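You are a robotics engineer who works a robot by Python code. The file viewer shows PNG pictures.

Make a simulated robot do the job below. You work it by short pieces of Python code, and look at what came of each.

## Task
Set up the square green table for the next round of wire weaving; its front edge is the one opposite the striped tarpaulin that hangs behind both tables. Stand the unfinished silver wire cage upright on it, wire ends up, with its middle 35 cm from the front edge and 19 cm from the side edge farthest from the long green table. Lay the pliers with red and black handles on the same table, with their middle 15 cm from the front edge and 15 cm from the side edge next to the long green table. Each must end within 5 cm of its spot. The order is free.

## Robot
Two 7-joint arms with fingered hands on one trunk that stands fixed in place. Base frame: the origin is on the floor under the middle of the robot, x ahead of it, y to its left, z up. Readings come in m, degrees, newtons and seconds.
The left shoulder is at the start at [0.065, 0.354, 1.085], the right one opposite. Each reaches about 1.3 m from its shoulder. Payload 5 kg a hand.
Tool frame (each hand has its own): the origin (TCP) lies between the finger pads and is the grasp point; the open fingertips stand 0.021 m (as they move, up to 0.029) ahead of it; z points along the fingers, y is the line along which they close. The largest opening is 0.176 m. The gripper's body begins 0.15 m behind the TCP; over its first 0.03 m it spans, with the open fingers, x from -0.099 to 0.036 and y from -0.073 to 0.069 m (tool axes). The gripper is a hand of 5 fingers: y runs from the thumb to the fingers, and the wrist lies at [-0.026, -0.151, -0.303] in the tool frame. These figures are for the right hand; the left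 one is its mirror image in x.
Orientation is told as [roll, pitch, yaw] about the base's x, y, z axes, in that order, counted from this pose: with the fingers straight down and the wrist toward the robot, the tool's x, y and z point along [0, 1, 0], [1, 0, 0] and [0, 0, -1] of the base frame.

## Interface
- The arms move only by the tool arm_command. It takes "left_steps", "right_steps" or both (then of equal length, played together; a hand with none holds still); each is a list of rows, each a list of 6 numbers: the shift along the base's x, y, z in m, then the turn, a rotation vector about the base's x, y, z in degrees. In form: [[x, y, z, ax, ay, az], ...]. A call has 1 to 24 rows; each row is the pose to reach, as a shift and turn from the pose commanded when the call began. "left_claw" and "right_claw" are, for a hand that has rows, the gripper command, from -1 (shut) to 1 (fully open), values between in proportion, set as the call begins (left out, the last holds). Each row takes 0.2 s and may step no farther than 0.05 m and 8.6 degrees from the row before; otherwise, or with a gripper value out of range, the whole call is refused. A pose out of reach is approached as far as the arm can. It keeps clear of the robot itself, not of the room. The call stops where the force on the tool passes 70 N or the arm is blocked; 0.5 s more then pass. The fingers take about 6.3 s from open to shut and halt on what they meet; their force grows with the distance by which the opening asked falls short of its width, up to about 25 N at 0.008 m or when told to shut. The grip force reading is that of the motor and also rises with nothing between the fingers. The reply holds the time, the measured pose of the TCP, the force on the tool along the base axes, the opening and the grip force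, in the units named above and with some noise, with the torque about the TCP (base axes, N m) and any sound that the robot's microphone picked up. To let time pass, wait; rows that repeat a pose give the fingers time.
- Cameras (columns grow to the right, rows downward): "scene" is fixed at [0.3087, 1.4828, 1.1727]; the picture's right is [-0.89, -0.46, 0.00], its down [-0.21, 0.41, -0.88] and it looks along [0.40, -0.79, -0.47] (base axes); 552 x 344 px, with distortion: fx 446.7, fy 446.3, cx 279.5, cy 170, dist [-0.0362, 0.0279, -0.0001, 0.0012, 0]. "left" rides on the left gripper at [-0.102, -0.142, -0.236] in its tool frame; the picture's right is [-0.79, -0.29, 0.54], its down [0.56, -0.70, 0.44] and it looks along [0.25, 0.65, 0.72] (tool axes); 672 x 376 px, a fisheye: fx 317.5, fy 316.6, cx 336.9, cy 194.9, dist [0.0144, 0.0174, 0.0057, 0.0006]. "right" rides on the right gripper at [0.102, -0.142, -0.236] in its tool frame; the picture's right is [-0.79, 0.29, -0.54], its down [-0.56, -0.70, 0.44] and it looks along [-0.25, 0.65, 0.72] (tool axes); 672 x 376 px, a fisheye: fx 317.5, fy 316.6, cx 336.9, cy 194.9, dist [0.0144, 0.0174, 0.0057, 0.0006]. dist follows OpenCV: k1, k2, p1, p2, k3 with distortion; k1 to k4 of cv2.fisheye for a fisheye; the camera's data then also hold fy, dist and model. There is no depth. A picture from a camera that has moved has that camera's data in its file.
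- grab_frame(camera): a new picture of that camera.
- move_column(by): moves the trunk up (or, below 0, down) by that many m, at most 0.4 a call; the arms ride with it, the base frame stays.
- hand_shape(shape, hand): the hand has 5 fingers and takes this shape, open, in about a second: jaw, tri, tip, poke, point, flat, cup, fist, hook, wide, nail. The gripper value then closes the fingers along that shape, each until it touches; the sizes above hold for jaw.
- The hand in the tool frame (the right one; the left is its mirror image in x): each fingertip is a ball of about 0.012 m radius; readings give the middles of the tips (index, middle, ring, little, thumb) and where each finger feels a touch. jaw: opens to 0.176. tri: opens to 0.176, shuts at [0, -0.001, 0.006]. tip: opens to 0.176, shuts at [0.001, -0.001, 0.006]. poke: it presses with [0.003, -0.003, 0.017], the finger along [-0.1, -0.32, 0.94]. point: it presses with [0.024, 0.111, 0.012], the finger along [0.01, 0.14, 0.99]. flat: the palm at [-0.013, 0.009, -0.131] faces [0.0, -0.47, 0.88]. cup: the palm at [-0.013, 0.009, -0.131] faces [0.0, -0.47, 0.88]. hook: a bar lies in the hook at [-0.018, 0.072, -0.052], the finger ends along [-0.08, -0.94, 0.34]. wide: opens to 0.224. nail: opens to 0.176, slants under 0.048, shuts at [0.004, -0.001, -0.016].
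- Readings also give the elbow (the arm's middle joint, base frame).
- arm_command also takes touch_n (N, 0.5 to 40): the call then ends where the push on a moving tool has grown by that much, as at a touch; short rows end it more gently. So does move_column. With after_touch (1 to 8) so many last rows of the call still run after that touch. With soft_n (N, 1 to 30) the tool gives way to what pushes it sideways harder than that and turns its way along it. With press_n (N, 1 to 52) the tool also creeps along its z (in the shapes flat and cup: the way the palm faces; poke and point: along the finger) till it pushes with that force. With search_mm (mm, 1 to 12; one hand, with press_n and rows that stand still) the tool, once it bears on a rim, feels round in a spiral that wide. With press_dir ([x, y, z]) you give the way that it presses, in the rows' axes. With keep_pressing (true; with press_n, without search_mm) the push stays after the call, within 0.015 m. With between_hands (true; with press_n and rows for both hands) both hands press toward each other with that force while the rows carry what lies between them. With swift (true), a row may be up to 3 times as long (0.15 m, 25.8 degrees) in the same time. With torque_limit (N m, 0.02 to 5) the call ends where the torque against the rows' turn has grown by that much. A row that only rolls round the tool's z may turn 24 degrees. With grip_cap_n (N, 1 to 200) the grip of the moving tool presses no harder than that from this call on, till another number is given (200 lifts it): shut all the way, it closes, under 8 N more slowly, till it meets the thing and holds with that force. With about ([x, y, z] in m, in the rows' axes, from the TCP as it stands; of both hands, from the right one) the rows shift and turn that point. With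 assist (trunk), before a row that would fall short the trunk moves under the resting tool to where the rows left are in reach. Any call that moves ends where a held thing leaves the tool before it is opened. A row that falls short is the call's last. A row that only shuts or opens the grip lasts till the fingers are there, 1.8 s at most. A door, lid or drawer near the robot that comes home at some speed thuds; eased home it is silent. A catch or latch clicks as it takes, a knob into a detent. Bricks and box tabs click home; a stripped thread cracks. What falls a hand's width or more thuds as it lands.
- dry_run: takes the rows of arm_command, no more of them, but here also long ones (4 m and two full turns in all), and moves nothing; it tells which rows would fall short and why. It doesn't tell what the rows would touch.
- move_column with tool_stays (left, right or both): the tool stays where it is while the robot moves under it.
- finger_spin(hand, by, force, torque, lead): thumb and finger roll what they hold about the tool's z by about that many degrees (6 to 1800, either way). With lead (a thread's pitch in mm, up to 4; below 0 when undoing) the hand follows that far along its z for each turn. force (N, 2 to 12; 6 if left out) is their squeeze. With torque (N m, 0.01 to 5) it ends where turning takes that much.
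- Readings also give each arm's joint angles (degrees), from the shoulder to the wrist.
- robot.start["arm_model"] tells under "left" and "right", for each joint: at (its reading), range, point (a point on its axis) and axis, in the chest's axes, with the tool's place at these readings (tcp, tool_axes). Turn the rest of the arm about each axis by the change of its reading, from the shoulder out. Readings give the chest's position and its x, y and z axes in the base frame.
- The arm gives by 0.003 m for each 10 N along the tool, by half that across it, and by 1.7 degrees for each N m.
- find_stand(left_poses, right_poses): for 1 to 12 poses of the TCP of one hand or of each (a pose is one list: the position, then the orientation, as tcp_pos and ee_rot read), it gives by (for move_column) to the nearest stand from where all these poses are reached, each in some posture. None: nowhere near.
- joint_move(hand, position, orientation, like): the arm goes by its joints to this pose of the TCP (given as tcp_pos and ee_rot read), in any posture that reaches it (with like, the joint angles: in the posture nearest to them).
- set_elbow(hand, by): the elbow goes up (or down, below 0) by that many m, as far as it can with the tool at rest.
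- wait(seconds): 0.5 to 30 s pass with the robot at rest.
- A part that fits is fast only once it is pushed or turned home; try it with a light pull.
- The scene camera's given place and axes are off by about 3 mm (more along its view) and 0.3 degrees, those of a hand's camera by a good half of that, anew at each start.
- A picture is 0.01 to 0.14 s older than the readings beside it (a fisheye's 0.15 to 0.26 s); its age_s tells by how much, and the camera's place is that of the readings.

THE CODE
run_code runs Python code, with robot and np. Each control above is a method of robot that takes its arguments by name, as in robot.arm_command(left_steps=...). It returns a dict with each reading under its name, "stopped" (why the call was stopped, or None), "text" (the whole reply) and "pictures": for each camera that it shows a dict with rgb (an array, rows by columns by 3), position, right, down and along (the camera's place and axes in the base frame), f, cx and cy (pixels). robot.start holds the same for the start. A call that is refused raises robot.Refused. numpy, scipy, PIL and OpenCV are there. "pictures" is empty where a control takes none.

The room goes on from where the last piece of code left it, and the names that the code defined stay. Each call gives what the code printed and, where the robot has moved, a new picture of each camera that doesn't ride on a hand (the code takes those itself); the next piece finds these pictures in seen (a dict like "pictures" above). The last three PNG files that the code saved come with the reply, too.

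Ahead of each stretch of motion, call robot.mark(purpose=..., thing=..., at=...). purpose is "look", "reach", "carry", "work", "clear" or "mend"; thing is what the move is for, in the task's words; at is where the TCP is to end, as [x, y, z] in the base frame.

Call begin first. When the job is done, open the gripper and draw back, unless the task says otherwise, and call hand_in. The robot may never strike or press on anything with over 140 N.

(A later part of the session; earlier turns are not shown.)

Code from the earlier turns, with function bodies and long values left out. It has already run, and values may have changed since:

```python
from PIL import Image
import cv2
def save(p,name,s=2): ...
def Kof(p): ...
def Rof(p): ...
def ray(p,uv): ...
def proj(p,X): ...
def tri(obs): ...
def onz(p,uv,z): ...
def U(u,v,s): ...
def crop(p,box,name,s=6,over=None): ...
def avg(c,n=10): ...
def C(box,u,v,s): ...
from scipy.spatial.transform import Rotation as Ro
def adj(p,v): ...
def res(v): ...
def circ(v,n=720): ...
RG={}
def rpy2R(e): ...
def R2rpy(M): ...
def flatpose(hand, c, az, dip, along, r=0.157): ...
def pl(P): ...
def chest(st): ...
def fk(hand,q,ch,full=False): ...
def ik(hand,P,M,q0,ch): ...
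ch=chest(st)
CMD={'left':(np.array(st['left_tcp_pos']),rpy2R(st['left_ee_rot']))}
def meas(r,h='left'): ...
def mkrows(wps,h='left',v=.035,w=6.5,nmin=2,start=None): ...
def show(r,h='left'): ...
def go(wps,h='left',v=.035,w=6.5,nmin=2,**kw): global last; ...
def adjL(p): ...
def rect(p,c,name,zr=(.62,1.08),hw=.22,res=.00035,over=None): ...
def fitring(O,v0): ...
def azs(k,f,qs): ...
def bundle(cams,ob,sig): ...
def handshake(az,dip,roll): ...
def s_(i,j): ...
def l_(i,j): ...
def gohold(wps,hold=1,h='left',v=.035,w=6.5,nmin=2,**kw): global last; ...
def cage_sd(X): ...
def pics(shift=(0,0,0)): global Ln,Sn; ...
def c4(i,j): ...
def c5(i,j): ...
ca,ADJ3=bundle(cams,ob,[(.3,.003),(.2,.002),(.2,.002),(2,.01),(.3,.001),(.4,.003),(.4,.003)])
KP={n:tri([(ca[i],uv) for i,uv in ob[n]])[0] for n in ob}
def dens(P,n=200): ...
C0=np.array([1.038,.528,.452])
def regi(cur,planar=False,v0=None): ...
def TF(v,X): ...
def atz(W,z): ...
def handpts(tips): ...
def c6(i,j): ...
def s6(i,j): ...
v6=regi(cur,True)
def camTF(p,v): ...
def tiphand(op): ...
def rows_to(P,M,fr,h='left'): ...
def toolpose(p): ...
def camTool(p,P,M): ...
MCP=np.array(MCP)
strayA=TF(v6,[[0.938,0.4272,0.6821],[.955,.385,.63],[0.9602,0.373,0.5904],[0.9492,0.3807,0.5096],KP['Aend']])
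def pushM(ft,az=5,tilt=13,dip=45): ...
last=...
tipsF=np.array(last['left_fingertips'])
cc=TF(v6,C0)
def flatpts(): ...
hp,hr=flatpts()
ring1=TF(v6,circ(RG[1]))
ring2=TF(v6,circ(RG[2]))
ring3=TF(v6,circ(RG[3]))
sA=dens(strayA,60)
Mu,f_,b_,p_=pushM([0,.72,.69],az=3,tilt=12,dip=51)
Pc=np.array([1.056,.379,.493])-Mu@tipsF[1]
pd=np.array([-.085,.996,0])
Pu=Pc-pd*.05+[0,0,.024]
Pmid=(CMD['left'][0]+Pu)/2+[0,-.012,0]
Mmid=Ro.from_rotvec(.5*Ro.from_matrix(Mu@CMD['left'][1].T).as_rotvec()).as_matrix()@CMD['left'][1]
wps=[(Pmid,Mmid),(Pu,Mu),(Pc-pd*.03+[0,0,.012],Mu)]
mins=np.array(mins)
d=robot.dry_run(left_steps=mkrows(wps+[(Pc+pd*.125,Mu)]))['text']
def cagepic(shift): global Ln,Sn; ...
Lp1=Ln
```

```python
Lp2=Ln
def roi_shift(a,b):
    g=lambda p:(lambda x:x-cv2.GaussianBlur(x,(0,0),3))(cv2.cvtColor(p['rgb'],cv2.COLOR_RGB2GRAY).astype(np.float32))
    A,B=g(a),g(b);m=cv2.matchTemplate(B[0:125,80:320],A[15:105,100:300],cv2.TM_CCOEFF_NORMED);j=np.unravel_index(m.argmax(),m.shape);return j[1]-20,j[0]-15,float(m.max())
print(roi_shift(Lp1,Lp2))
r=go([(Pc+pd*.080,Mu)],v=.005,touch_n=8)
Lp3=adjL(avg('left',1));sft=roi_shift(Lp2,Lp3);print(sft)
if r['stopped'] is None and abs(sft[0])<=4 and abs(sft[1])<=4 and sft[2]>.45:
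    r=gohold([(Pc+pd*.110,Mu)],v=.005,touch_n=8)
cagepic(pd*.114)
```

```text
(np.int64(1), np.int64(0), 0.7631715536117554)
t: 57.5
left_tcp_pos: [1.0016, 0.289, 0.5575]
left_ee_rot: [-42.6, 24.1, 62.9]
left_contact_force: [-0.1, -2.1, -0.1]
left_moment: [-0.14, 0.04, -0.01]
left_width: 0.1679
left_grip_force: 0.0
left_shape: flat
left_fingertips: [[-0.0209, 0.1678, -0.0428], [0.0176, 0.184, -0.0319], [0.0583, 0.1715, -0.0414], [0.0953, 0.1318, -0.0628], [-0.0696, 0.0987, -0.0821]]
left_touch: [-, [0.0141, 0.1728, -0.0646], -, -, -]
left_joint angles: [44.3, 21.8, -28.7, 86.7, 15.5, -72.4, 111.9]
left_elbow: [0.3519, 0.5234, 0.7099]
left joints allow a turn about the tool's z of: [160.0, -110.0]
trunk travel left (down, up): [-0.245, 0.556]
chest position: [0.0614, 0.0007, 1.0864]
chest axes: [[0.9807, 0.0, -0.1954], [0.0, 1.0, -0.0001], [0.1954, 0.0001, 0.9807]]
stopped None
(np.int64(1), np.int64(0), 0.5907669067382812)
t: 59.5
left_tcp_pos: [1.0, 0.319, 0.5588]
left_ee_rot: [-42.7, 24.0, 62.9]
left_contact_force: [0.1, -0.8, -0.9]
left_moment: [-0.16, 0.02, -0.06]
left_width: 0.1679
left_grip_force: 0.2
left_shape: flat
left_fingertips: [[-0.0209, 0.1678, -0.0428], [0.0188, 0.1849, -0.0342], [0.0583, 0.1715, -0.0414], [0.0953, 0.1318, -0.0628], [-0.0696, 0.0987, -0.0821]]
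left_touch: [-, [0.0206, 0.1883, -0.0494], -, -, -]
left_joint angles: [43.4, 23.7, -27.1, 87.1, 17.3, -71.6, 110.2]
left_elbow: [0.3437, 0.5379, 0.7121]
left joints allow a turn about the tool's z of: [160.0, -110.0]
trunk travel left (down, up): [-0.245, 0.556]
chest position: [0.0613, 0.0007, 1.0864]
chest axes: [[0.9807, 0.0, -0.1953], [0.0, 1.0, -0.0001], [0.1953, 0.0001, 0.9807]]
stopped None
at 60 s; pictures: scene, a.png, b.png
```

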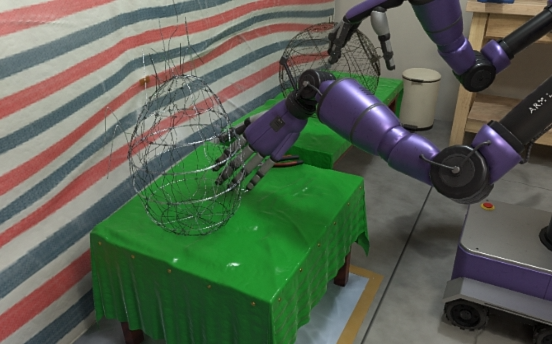

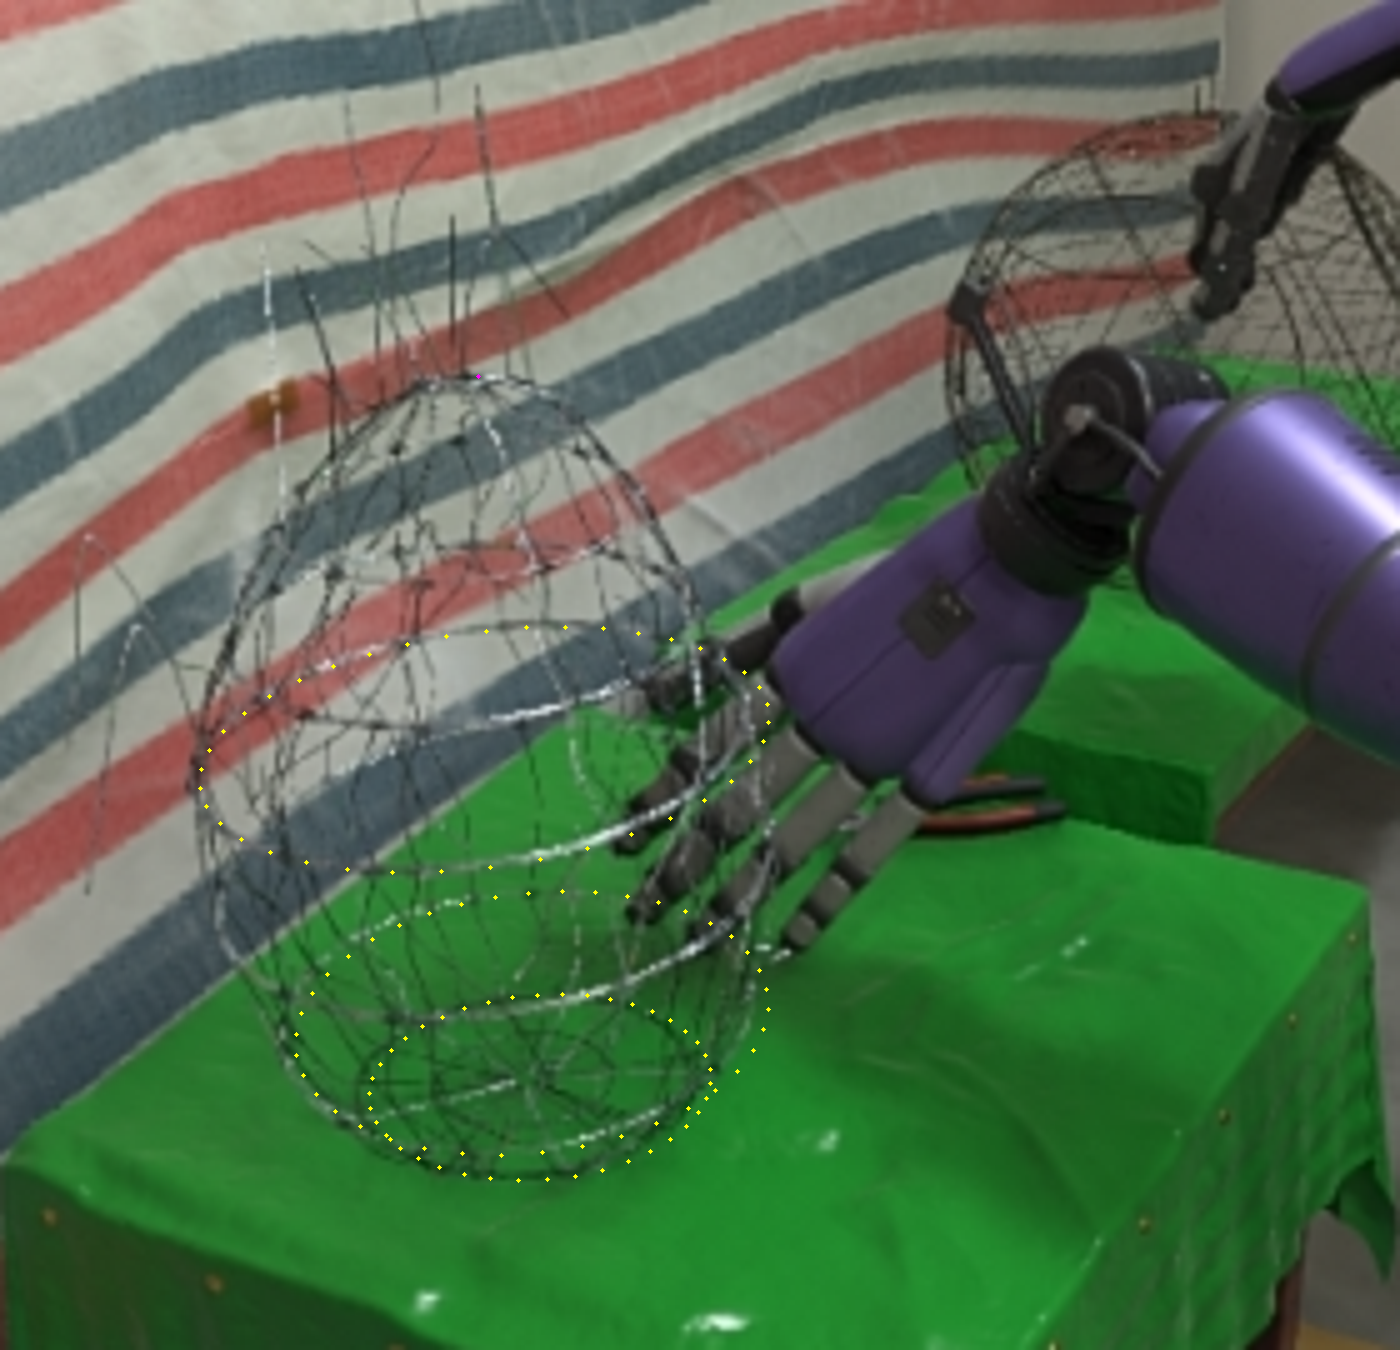

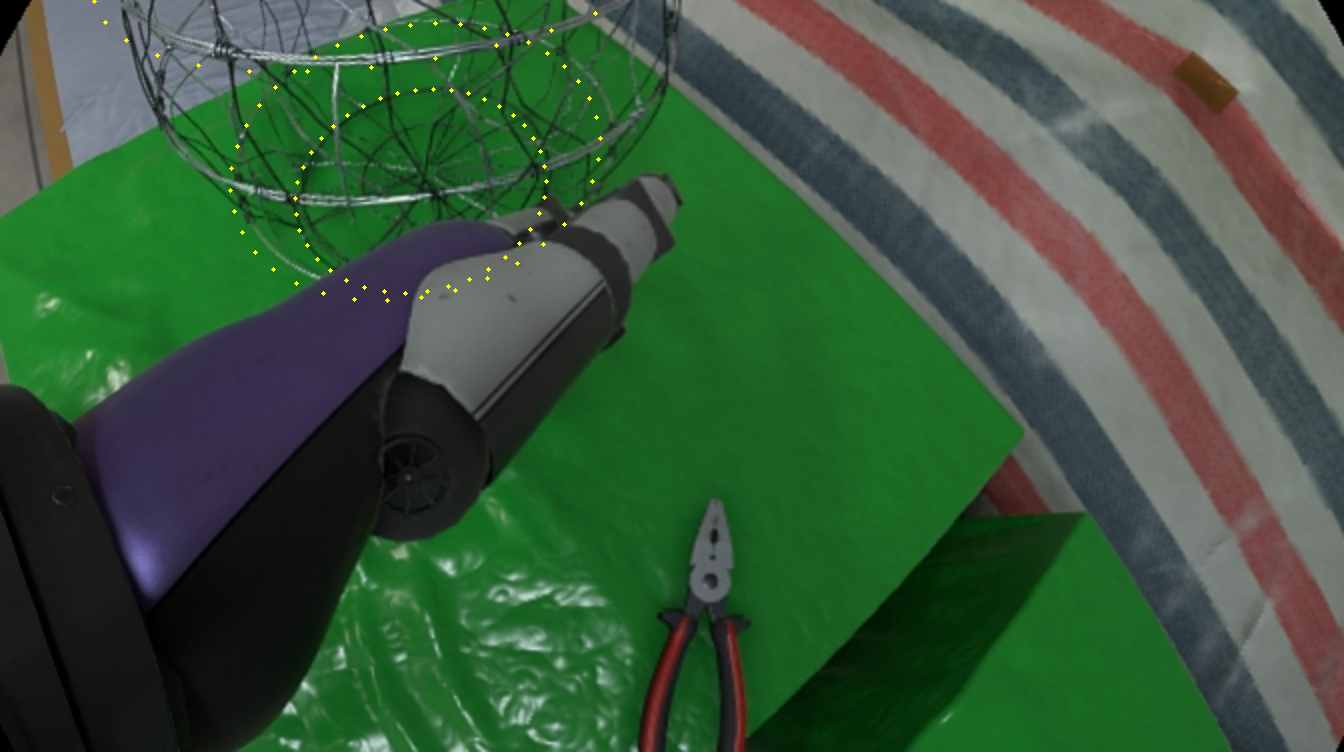

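```python
Lp4=Ln
print('cage',tri([(Sn,C((90,0),530,1082,5)),(Lp4,U(432,178,2))]),onz(Sn,C((90,0),530,1082,5),.452))
print('tip',tri([(Lp1,U(618,390,2)),(Lp4,U(716,499,2)),(ca[2],U(961,630,5)),(ca[1],C((230,0),1053,315,5))]))
print('piv',tri([(Lp1,U(608,467,2)),(Lp4,U(711,581,2)),(ca[2],U(979,724,5)),(ca[1],C((230,0),1141,302,5))]),tri([(Lp1,U(608,467,2)),(Lp2,U(646,510,2)),(Lp4,U(711,581,2))]))
tipP=KP['tip'];endP=(KP['h1']+KP['h2'])/2;ax=tipP-endP;ax[2]=0;Lp=np.linalg.norm(ax);ax/=Lp;lat=np.array([ax[1],-ax[0],0]);print(tipP,endP,Lp,np.degrees(np.arctan2(ax[1],ax[0])))
def top(p,z,o=None,a=None,res=.0002):
    o=tipP if o is None else o;a=ax if a is None else a;l=np.array([a[1],-a[0],0])
    ss,tt=np.meshgrid(np.arange(-.02,.23,res),np.arange(-.05,.05,res))
    X=np.array([o[0],o[1],z])-ss[...,None]*a-tt[...,None]*l
    uv=proj(p,X.reshape(-1,3)).reshape(*ss.shape,2).astype(np.float32)
    im=cv2.remap(p['rgb'],uv[...,0],uv[...,1],cv2.INTER_CUBIC);im=(255*(im/255)**.7).astype(np.uint8)
    for s in np.arange(0,.221,.02):
        cv2.putText(im,'%d'%round(s*1000),(int((s+.02)/res)-12,15),0,.5,(255,255,0),1)
        for t in np.arange(-.04,.041,.02): cv2.drawMarker(im,(int(round((s+.02)/res)),int(round((t+.05)/res))),(255,255,0),0,7)
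    return im
Image.fromarray(np.vstack([top(Lp1,.461),top(Lp4,.461),top(ca[2],.461)])).save('a.png')
Mw=rpy2R([0,0,np.degrees(np.arctan2(lat[1],lat[0]))]);Pw=tipP-ax*.116;Pw[2]=.47
P0_=CMD['left'][0]
Ptg=Pw+np.array([.826,.333,0])-np.r_[((tipP+endP)/2)[:2],0];print(Pw,Ptg)
wps=[(P0_+[0,-.06,.02],Mu),(Pw+[0,0,.11],Mw),(Pw,Mw),(Pw+[0,0,.04],Mw),(Ptg+[0,0,.04],Mw),(Ptg,Mw)]
print(robot.dry_run(left_steps=mkrows(wps,v=.06,w=14))['text'])
q=np.array(last['left_joint angles'])
for P,M in wps:
    q,e=ik('left',P,M,q,ch);print(q.round(),round(e,4),fk('left',q,ch,True)[2][[3,5]].round(2).tolist())
```

```text
cage (array([1.0362, 0.632 , 0.4482]), [0.1, 0.3]) [1.0317 0.6366 0.452 ]
tip (array([1.0565, 0.3146, 0.4631]), [0.5, 0.9, 0.6, 0.1])
piv (array([1.0191, 0.2772, 0.4663]), [0.5, 0.7, 0.2, 0.3]) (array([1.0205, 0.2769, 0.4605]), [0.7, 0.8, 0.2])
[1.0578 0.3145 0.4621] [0.9135 0.1733 0.462 ] 0.20189651017793392 44.346352663006066
[0.9749 0.2334 0.47  ] [0.8152 0.3225 0.47  ]
every row is in reach
left fingertips at the last pose, as now bent (base frame): [[0.917, 0.187, 0.513], [0.958, 0.202, 0.505], [0.976, 0.24, 0.512], [0.975, 0.295, 0.533], [0.834, 0.203, 0.552]]
[ 46.  19. -30.  85.  14. -75. 113.] 0.0 [[0.37, 0.5, 0.71], [0.78, 0.31, 0.83]]
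[ 62.  21. -37.  65.  56. -68. -25.] 0.0 [[0.46, 0.51, 0.81], [0.89, 0.36, 0.88]]
[ 59.  18. -38.  57.  57. -60. -32.] 0.0 [[0.44, 0.49, 0.78], [0.89, 0.36, 0.77]]
[ 60.  19. -38.  60.  56. -63. -29.] 0.0 [[0.45, 0.5, 0.79], [0.89, 0.36, 0.81]]
[ 42.  36. -33.  92.  58. -66. -20.] 0.0 [[0.31, 0.63, 0.75], [0.73, 0.45, 0.81]]
[ 41.  35. -33.  89.  58. -63. -22.] 0.0 [[0.3, 0.63, 0.74], [0.73, 0.45, 0.77]]
at 60 s; pictures: scene, a.png
```

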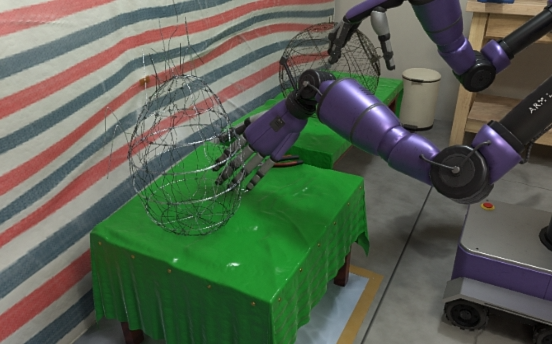

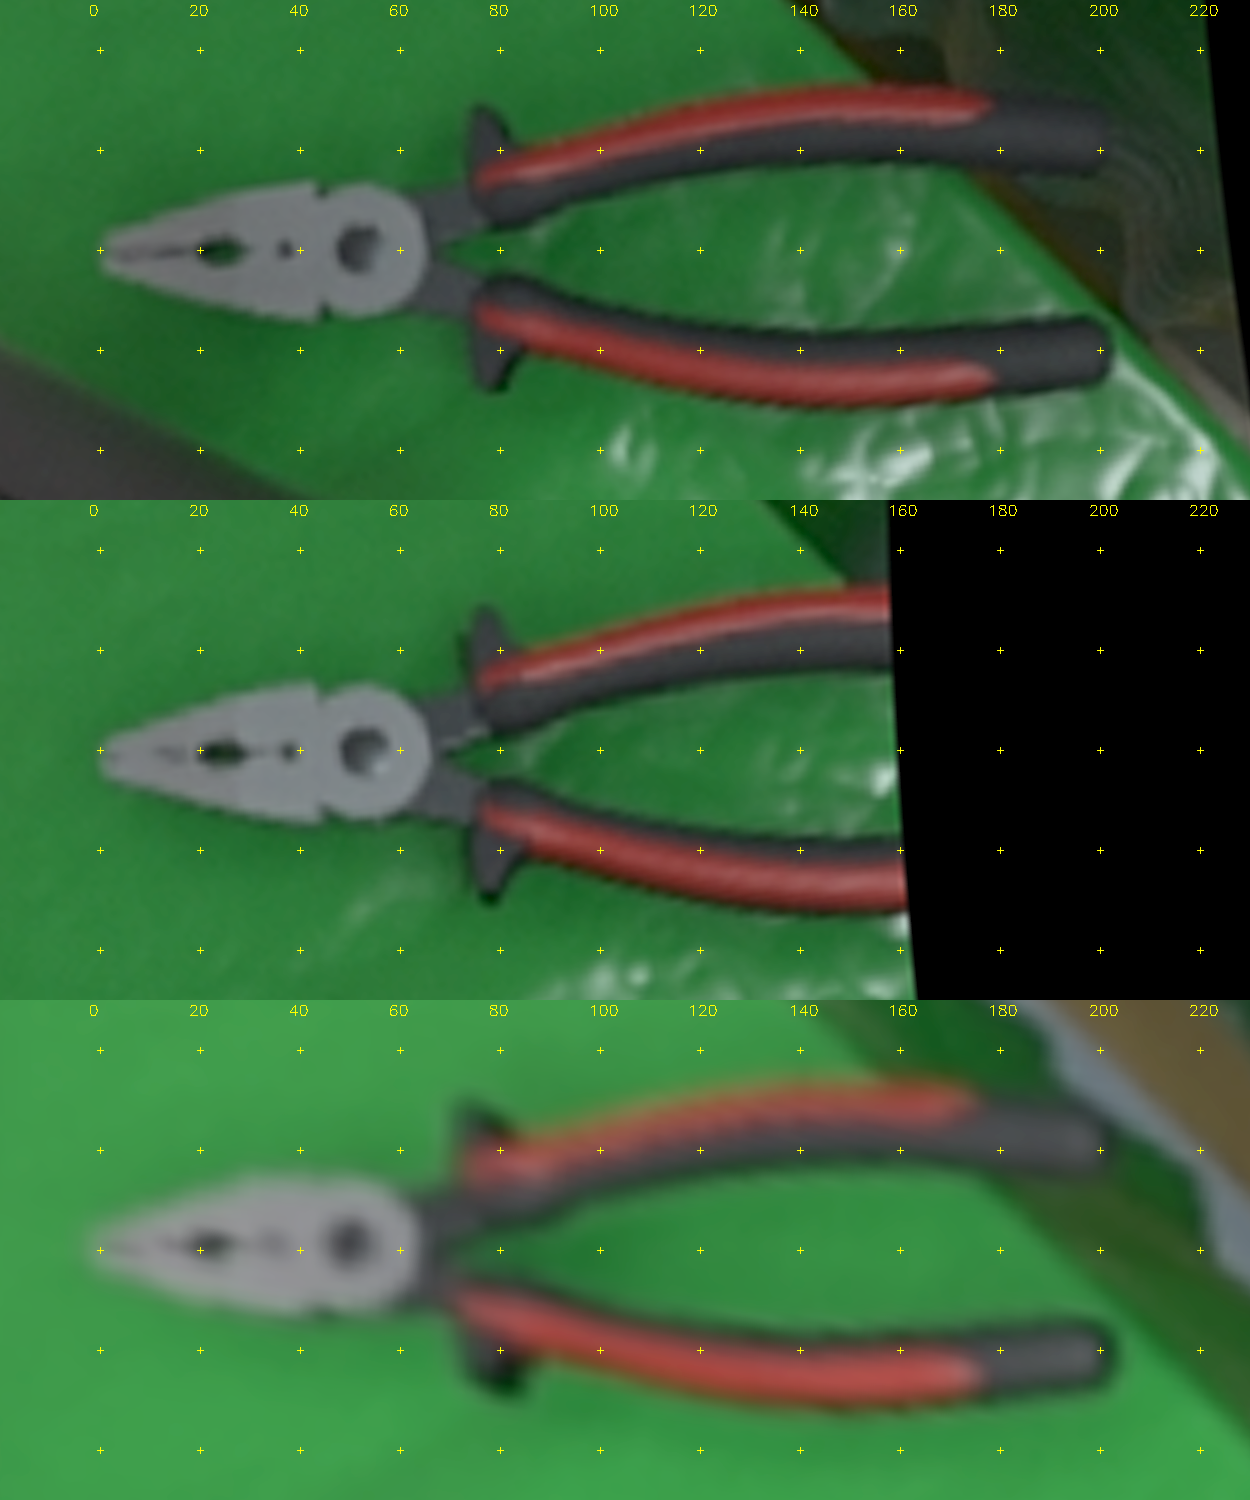

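```python
P0_=CMD['left'][0];Pr=np.array([.997,.255,.605])
robot.mark(purpose='clear',thing='unfinished silver wire cage',at=[float(x) for x in Pr])
r=go([(P0_+[0,-.04,.008],Mu),(Pr,Mu)],v=.022)
Pw=tipP-ax*.117+lat*.0005;Pw[2]=.470
robot.mark(purpose='reach',thing='pliers with red and black handles',at=[float(x) for x in Pw])
if r['stopped'] is None:
    last=robot.hand_shape(shape='tri',hand='left');print(last['left_fingertips'])
    Mh=Ro.from_rotvec(.75*Ro.from_matrix(Mw@Mu.T).as_rotvec()).as_matrix()@Mu
    wps=[(Pw+[.003,.003,.10],Mh),(Pw+[0,0,.045],Mw)]
    d=robot.dry_run(left_steps=mkrows(wps))['text'];print(d)
    if d.startswith('every'): r=gohold(wps,left_claw=2*.084/.176-1)
Ln=adjL(avg('left',1));Sn=adj(avg('scene',2),ADJ3[0]);Rn=adj(avg('right',1),ADJ3[2])
P,M=meas(last);tp=P+np.array(last['left_fingertips'])@M.T;print(tp)
dn=tp[[0,1,4]].copy();dn[:,2]=.461
ov=[(tp,(255,0,0)),(dn,(255,255,0)),([KP[n] for n in('tip','piv','h1','h2')],(255,0,255))]
crop(Sn,(90,0,400,270),'a.png',4,ov);crop(Ln,(200,100,672,376),'b.png',3,ov);crop(Rn,(100,60,330,260),'c.png',5,ov)
```

```text
t: 61.0
left_tcp_pos: [0.9959, 0.2558, 0.6052]
left_ee_rot: [-42.4, 23.8, 63.4]
left_contact_force: [0.4, -0.8, 0.2]
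left_moment: [0.01, 0.0, 0.0]
left_width: 0.1679
left_grip_force: 0.1
left_shape: flat
left_fingertips: [[-0.0209, 0.1678, -0.0428], [0.0181, 0.1865, -0.034], [0.0583, 0.1715, -0.0414], [0.0953, 0.1318, -0.0628], [-0.0696, 0.0987, -0.0821]]
left_joint angles: [46.3, 19.8, -29.2, 90.5, 13.8, -78.9, 113.5]
left_elbow: [0.3692, 0.5078, 0.7176]
left joints allow a turn about the tool's z of: [360.0, -120.0]
trunk travel left (down, up): [-0.245, 0.556]
chest position: [0.0614, 0.0007, 1.0863]
chest axes: [[0.9807, 0.0, -0.1954], [0.0, 1.0, -0.0001], [0.1954, 0.0001, 0.9807]]
stopped None
[[-0.0167, 0.1057, 0.0033], [0.0143, 0.104, 0.0067], [0.0443, -0.0129, -0.0917], [0.0669, -0.015, -0.1002], [-0.0101, -0.0943, 0.0068]]
every row is in reach
left fingertips at the last pose, as now bent (base frame): [[1.033, 0.15, 0.509], [1.055, 0.17, 0.508], [0.997, 0.272, 0.611], [1.009, 0.288, 0.621], [0.902, 0.304, 0.511]]
t: 67.4
left_tcp_pos: [0.9748, 0.2327, 0.5157]
left_ee_rot: [-0.3, 0.1, -45.7]
left_contact_force: [0.0, 0.8, 0.2]
left_moment: [-0.02, 0.04, -0.01]
left_width: 0.0837
left_grip_force: 0.1
left_shape: tri
left_fingertips: [[-0.0148, 0.054, 0.0072], [0.0161, 0.0541, 0.0075], [0.0437, -0.0133, -0.0965], [0.0628, -0.0136, -0.1076], [-0.0002, -0.056, 0.0059]]
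left_joint angles: [66.0, 26.7, -55.4, 64.9, 67.8, -55.6, -21.2]
left_elbow: [0.4559, 0.5529, 0.8446]
left joints allow a turn about the tool's z of: [40.0, -120.0]
trunk travel left (down, up): [-0.245, 0.556]
chest position: [0.0614, 0.0006, 1.0869]
chest axes: [[0.9808, 0.0, -0.195], [0.0, 1.0, 0.0], [0.195, 0.0, 0.9808]]
stopped None
[[1.0019 0.1837 0.5085]
 [1.0241 0.2052 0.508 ]
 [0.9973 0.273  0.612 ]
 [1.0108 0.2866 0.623 ]
 [0.9355 0.2726 0.5099]]
at 67 s; pictures: scene, a.png, b.png, c.png
```

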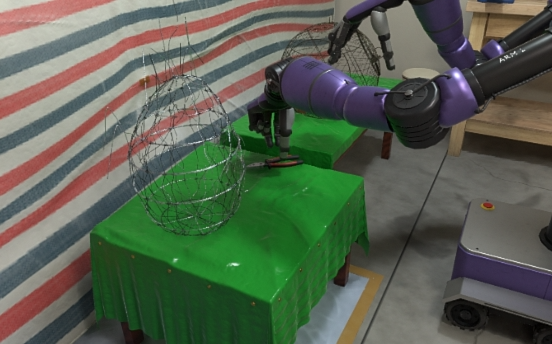

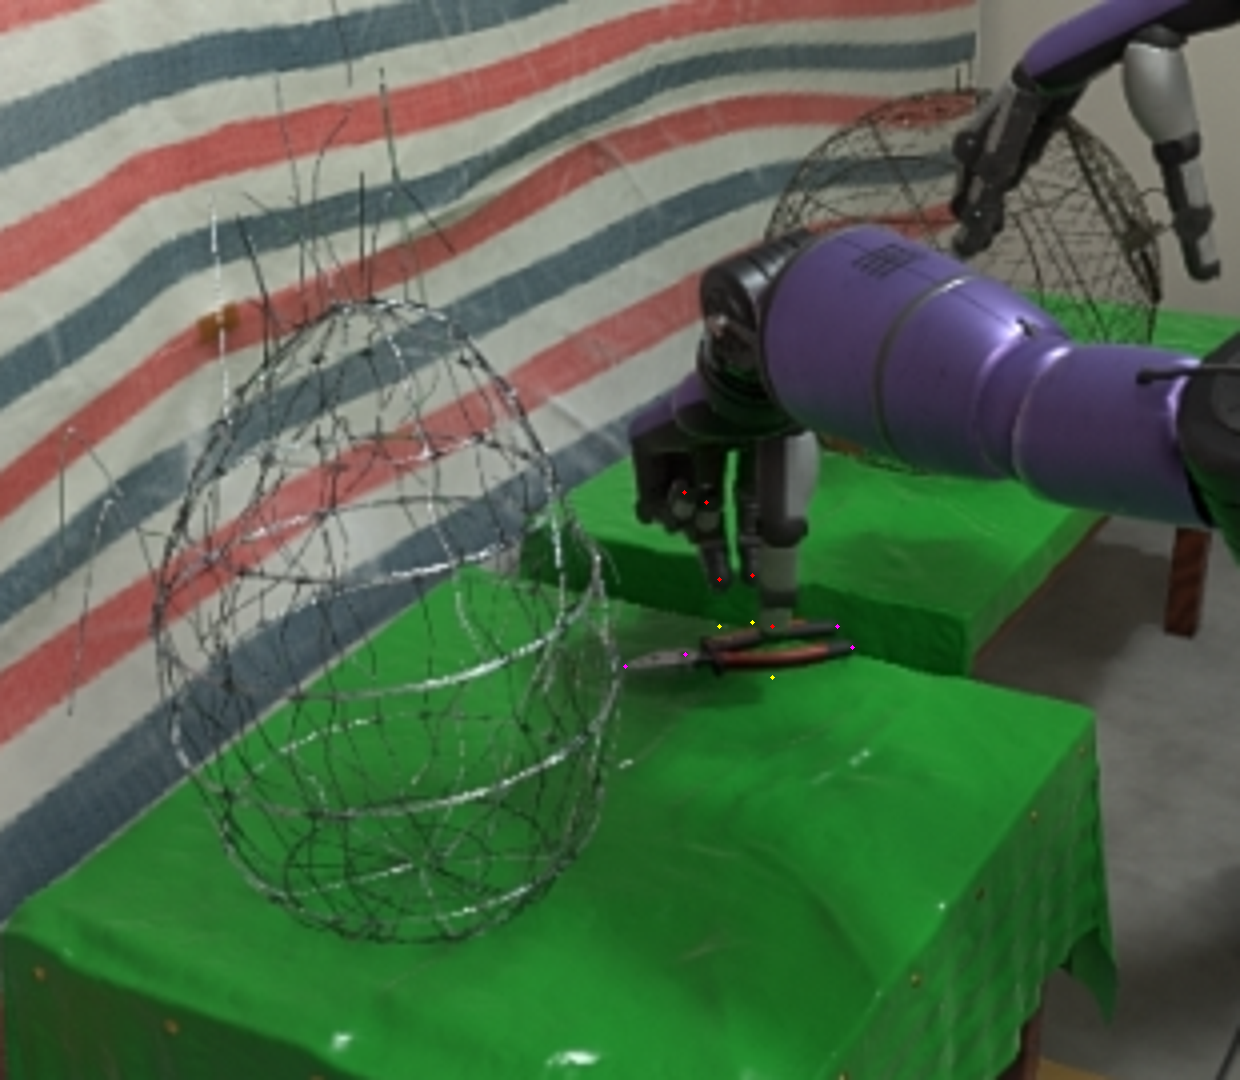

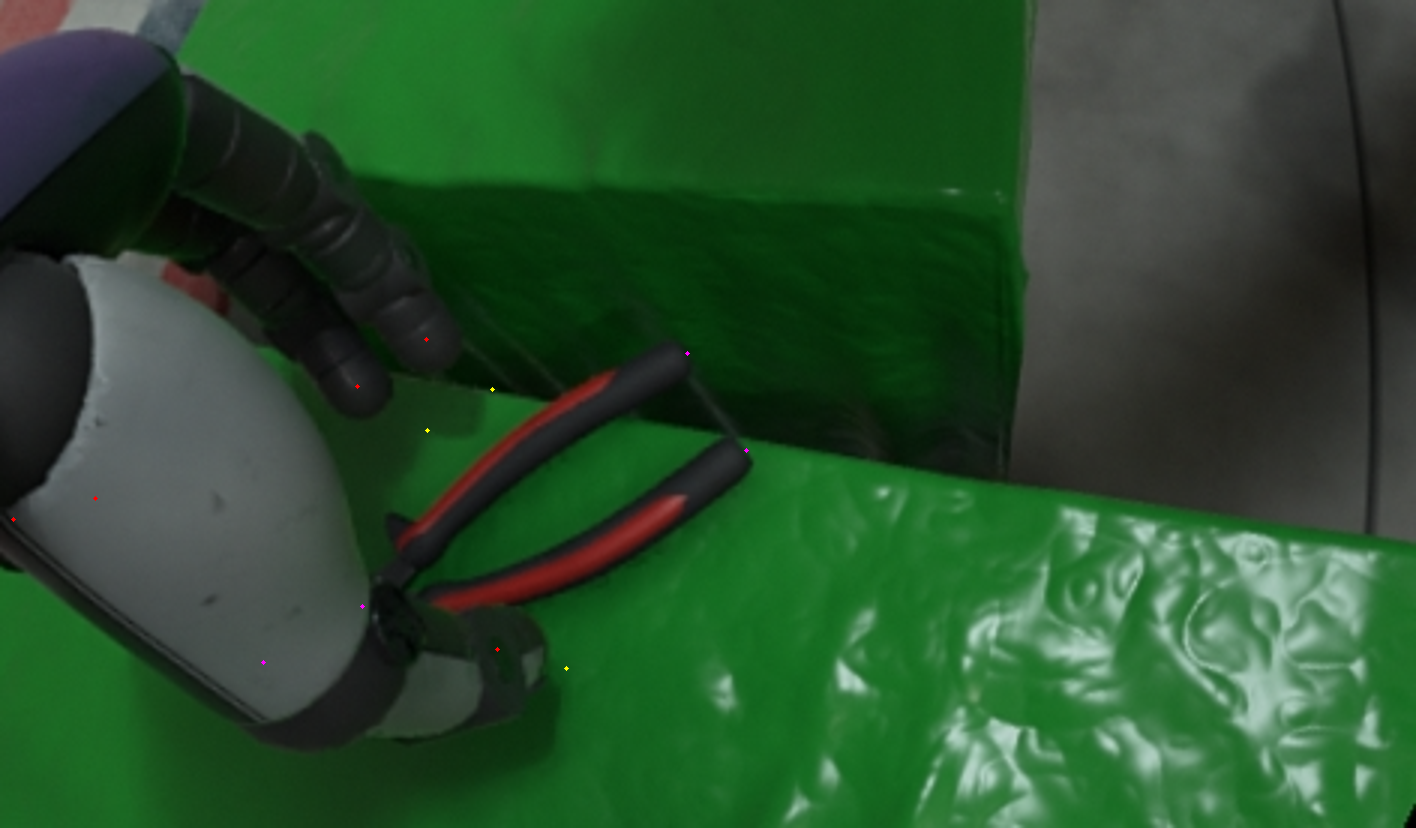

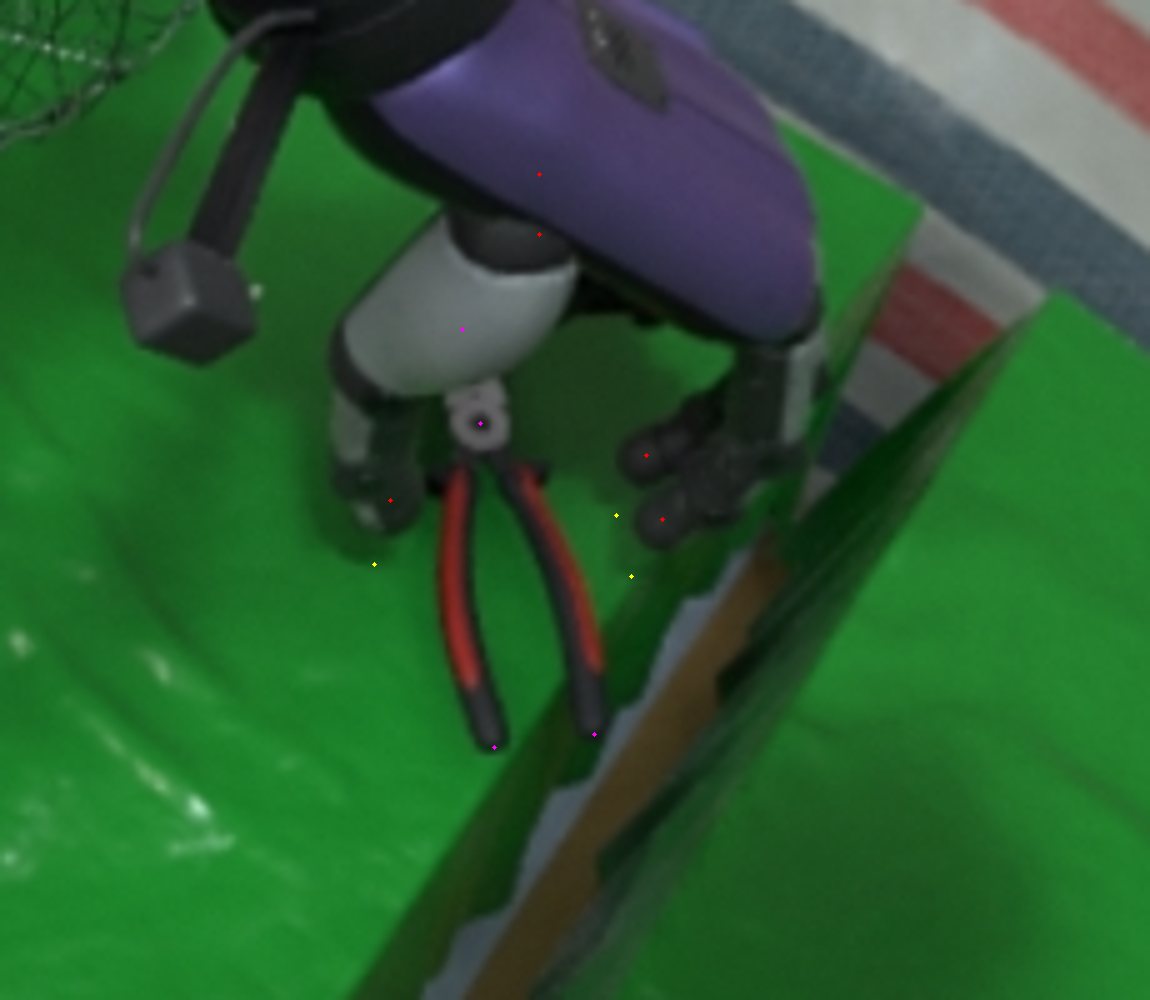

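```python
P0_=CMD['left'][0]
zs=[.510,.505,.500,.495,.490,.485,.481,.478,.476,.474,.4725,.471,.4695,.468,.4665,.465,.4635,.462]
rows=[[0,0,float(z-P0_[2]),0,0,0] for z in zs]
last=robot.arm_command(left_steps=rows,left_claw=2*.074/.176-1,touch_n=2.5);show(last)
P,M=meas(last);print(P+np.array(last['left_fingertips'])@M.T)
Ln=adjL(avg('left',1));Rn=adj(avg('right',1),ADJ3[2])
ov=[([KP[n] for n in('tip','piv','h1','h2')],(255,0,255))]
crop(Ln,(250,130,520,376),'b.png',4,ov);crop(Rn,(130,100,280,230),'c.png',7,ov)
```

```text
t: 70.7
left_tcp_pos: [0.9744, 0.2308, 0.4717]
left_ee_rot: [-0.3, 0.0, -45.7]
left_contact_force: [0.6, -0.3, 1.9]
left_moment: [-0.03, 0.03, -0.01]
left_width: 0.0747
left_grip_force: 0.0
left_shape: tri
left_fingertips: [[-0.0146, 0.0511, 0.0076], [0.0162, 0.0491, 0.007], [0.0436, -0.0117, -0.0972], [0.0639, -0.015, -0.1079], [0.0003, -0.0518, 0.005]]
left_touch: [[-0.0192, 0.0512, 0.0205], -, -, -, [-0.0053, -0.0574, 0.0212]]
left_joint angles: [64.6, 25.4, -56.4, 61.3, 68.6, -52.2, -23.9]
left_elbow: [0.4537, 0.5418, 0.8277]
left joints allow a turn about the tool's z of: [30.0, -130.0]
trunk travel left (down, up): [-0.245, 0.556]
chest position: [0.0614, 0.0006, 1.086]
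chest axes: [[0.9807, 0.0, -0.1957], [0.0, 1.0, 0.0], [0.1957, 0.0, 0.9807]]
stopped in row 14 (left hand): the force on the tool changed by as much as was asked; the commanded pose now lies on the row's line, as far along as the tool got
stopped stopped in row 14 (left hand): the force on the tool changed by as much as was asked; the commanded pose now lies on the row's line, as far along as the tool got
[[0.9996 0.184  0.4642]
 [1.0203 0.2069 0.4646]
 [0.9978 0.27   0.5687]
 [1.0101 0.2866 0.5793]
 [0.9384 0.2681 0.4667]]
at 71 s; pictures: scene, b.png, c.png
```

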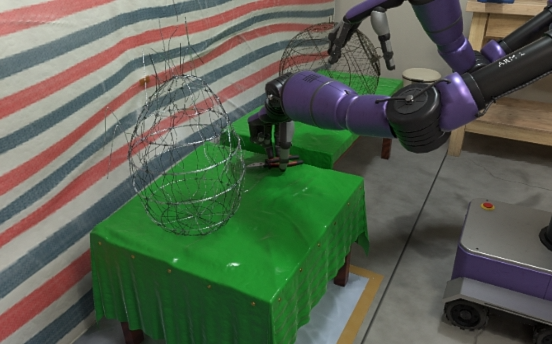

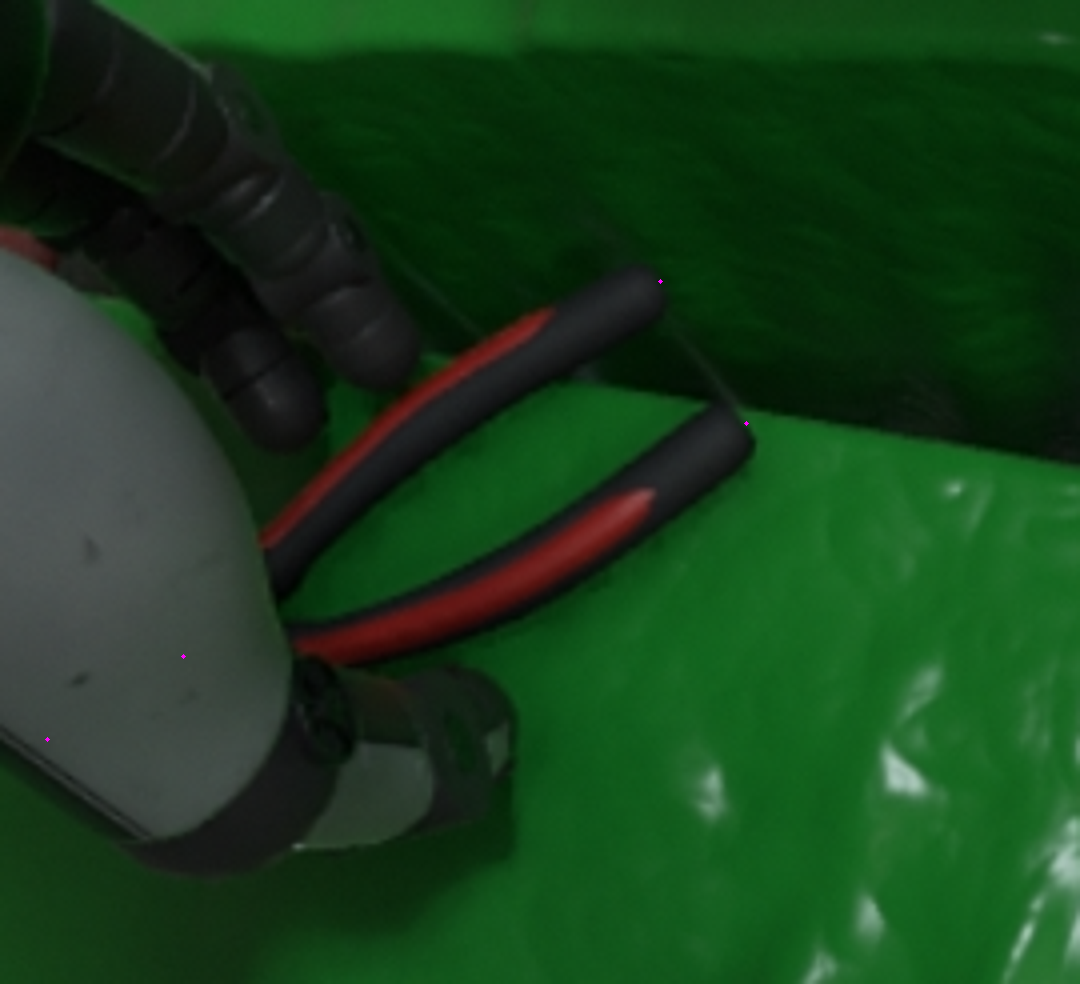

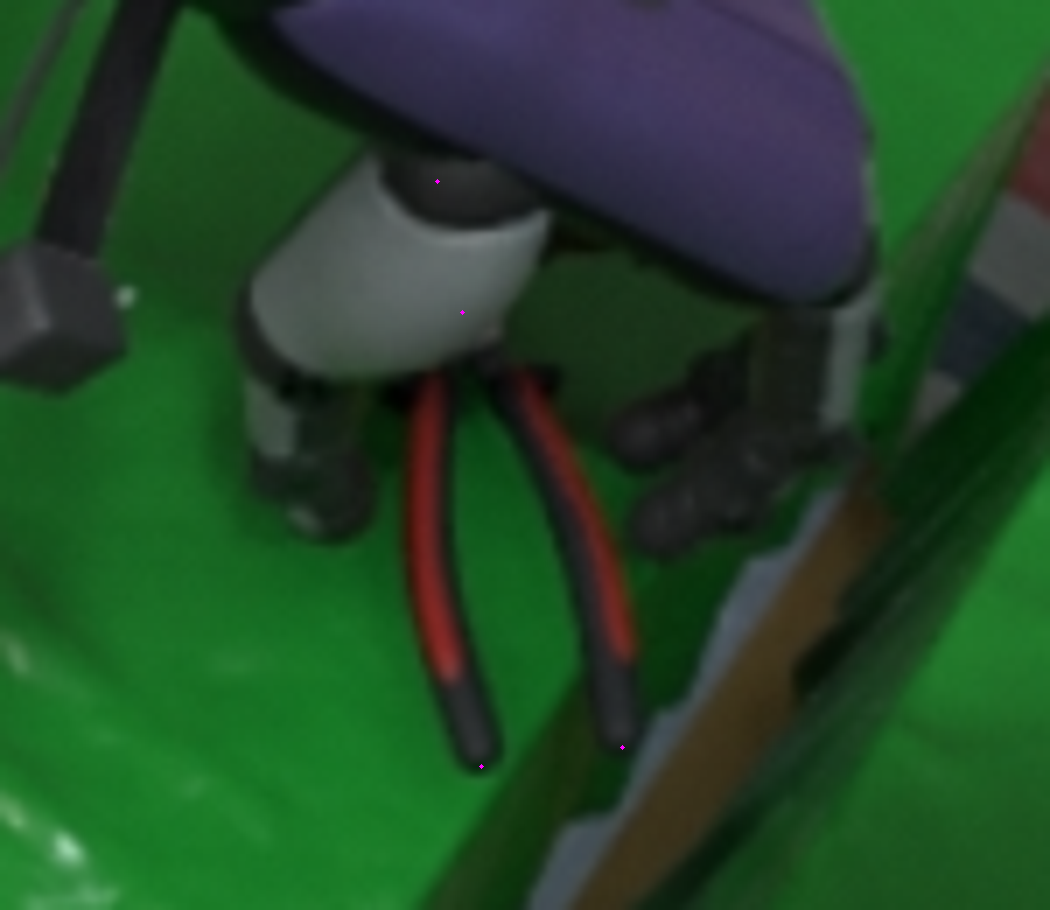

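```python
P0_=np.array([CMD['left'][0][0],CMD['left'][0][1],meas(last)[0][2]])
dl=-lat*.0012+np.array([0,0,.0003])
row=[float(x) for x in np.r_[dl,0,0,0]]
last=robot.arm_command(left_steps=[row]*10,left_claw=-1,grip_cap_n=20);CMD['left']=(P0_+dl,Mw);show(last)
def plpic():
    global Ln,Rn,Sn
    Ln=adjL(avg('left',1));Rn=adj(avg('right',1),ADJ3[2]);Sn=adj(avg('scene',2),ADJ3[0])
    ov=[([KP[n] for n in('tip','piv','h1','h2')],(255,0,255))]
    crop(Sn,(220,110,370,230),'a.png',8,ov);crop(Ln,(250,130,520,376),'b.png',4,ov);crop(Rn,(0,90,280,290),'c.png',4,ov)
plpic()
```

```text
t: 73.2
left_tcp_pos: [0.9745, 0.2327, 0.4714]
left_ee_rot: [-0.3, 0.1, -45.7]
left_contact_force: [-1.3, 0.4, 0.3]
left_mean force: [0.04, -0.13, 0.4]
left_moment: [-0.01, -0.01, 0.03]
left_width: 0.0531
left_grip_force: 19.7
left_shape: tri
left_fingertips: [[-0.0146, 0.0408, 0.0066], [0.0148, 0.036, 0.0063], [0.043, -0.0113, -0.1128], [0.0634, -0.0102, -0.1219], [0.0006, -0.0372, 0.005]]
left_touch: [[-0.0152, 0.0327, 0.0101], [0.0133, 0.028, 0.0102], -, -, [-0.0018, -0.0278, 0.0087]]
left_joint angles: [64.6, 25.5, -56.4, 61.4, 68.5, -52.3, -23.8]
left_elbow: [0.4519, 0.5421, 0.8295]
left joints allow a turn about the tool's z of: [30.0, -130.0]
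trunk travel left (down, up): [-0.245, 0.556]
chest position: [0.0616, 0.0007, 1.086]
chest axes: [[0.9806, 0.0, -0.1958], [0.0, 1.0, -0.0001], [0.1958, 0.0001, 0.9806]]
stopped None
at 73 s; pictures: scene, a.png, b.png, c.png
```

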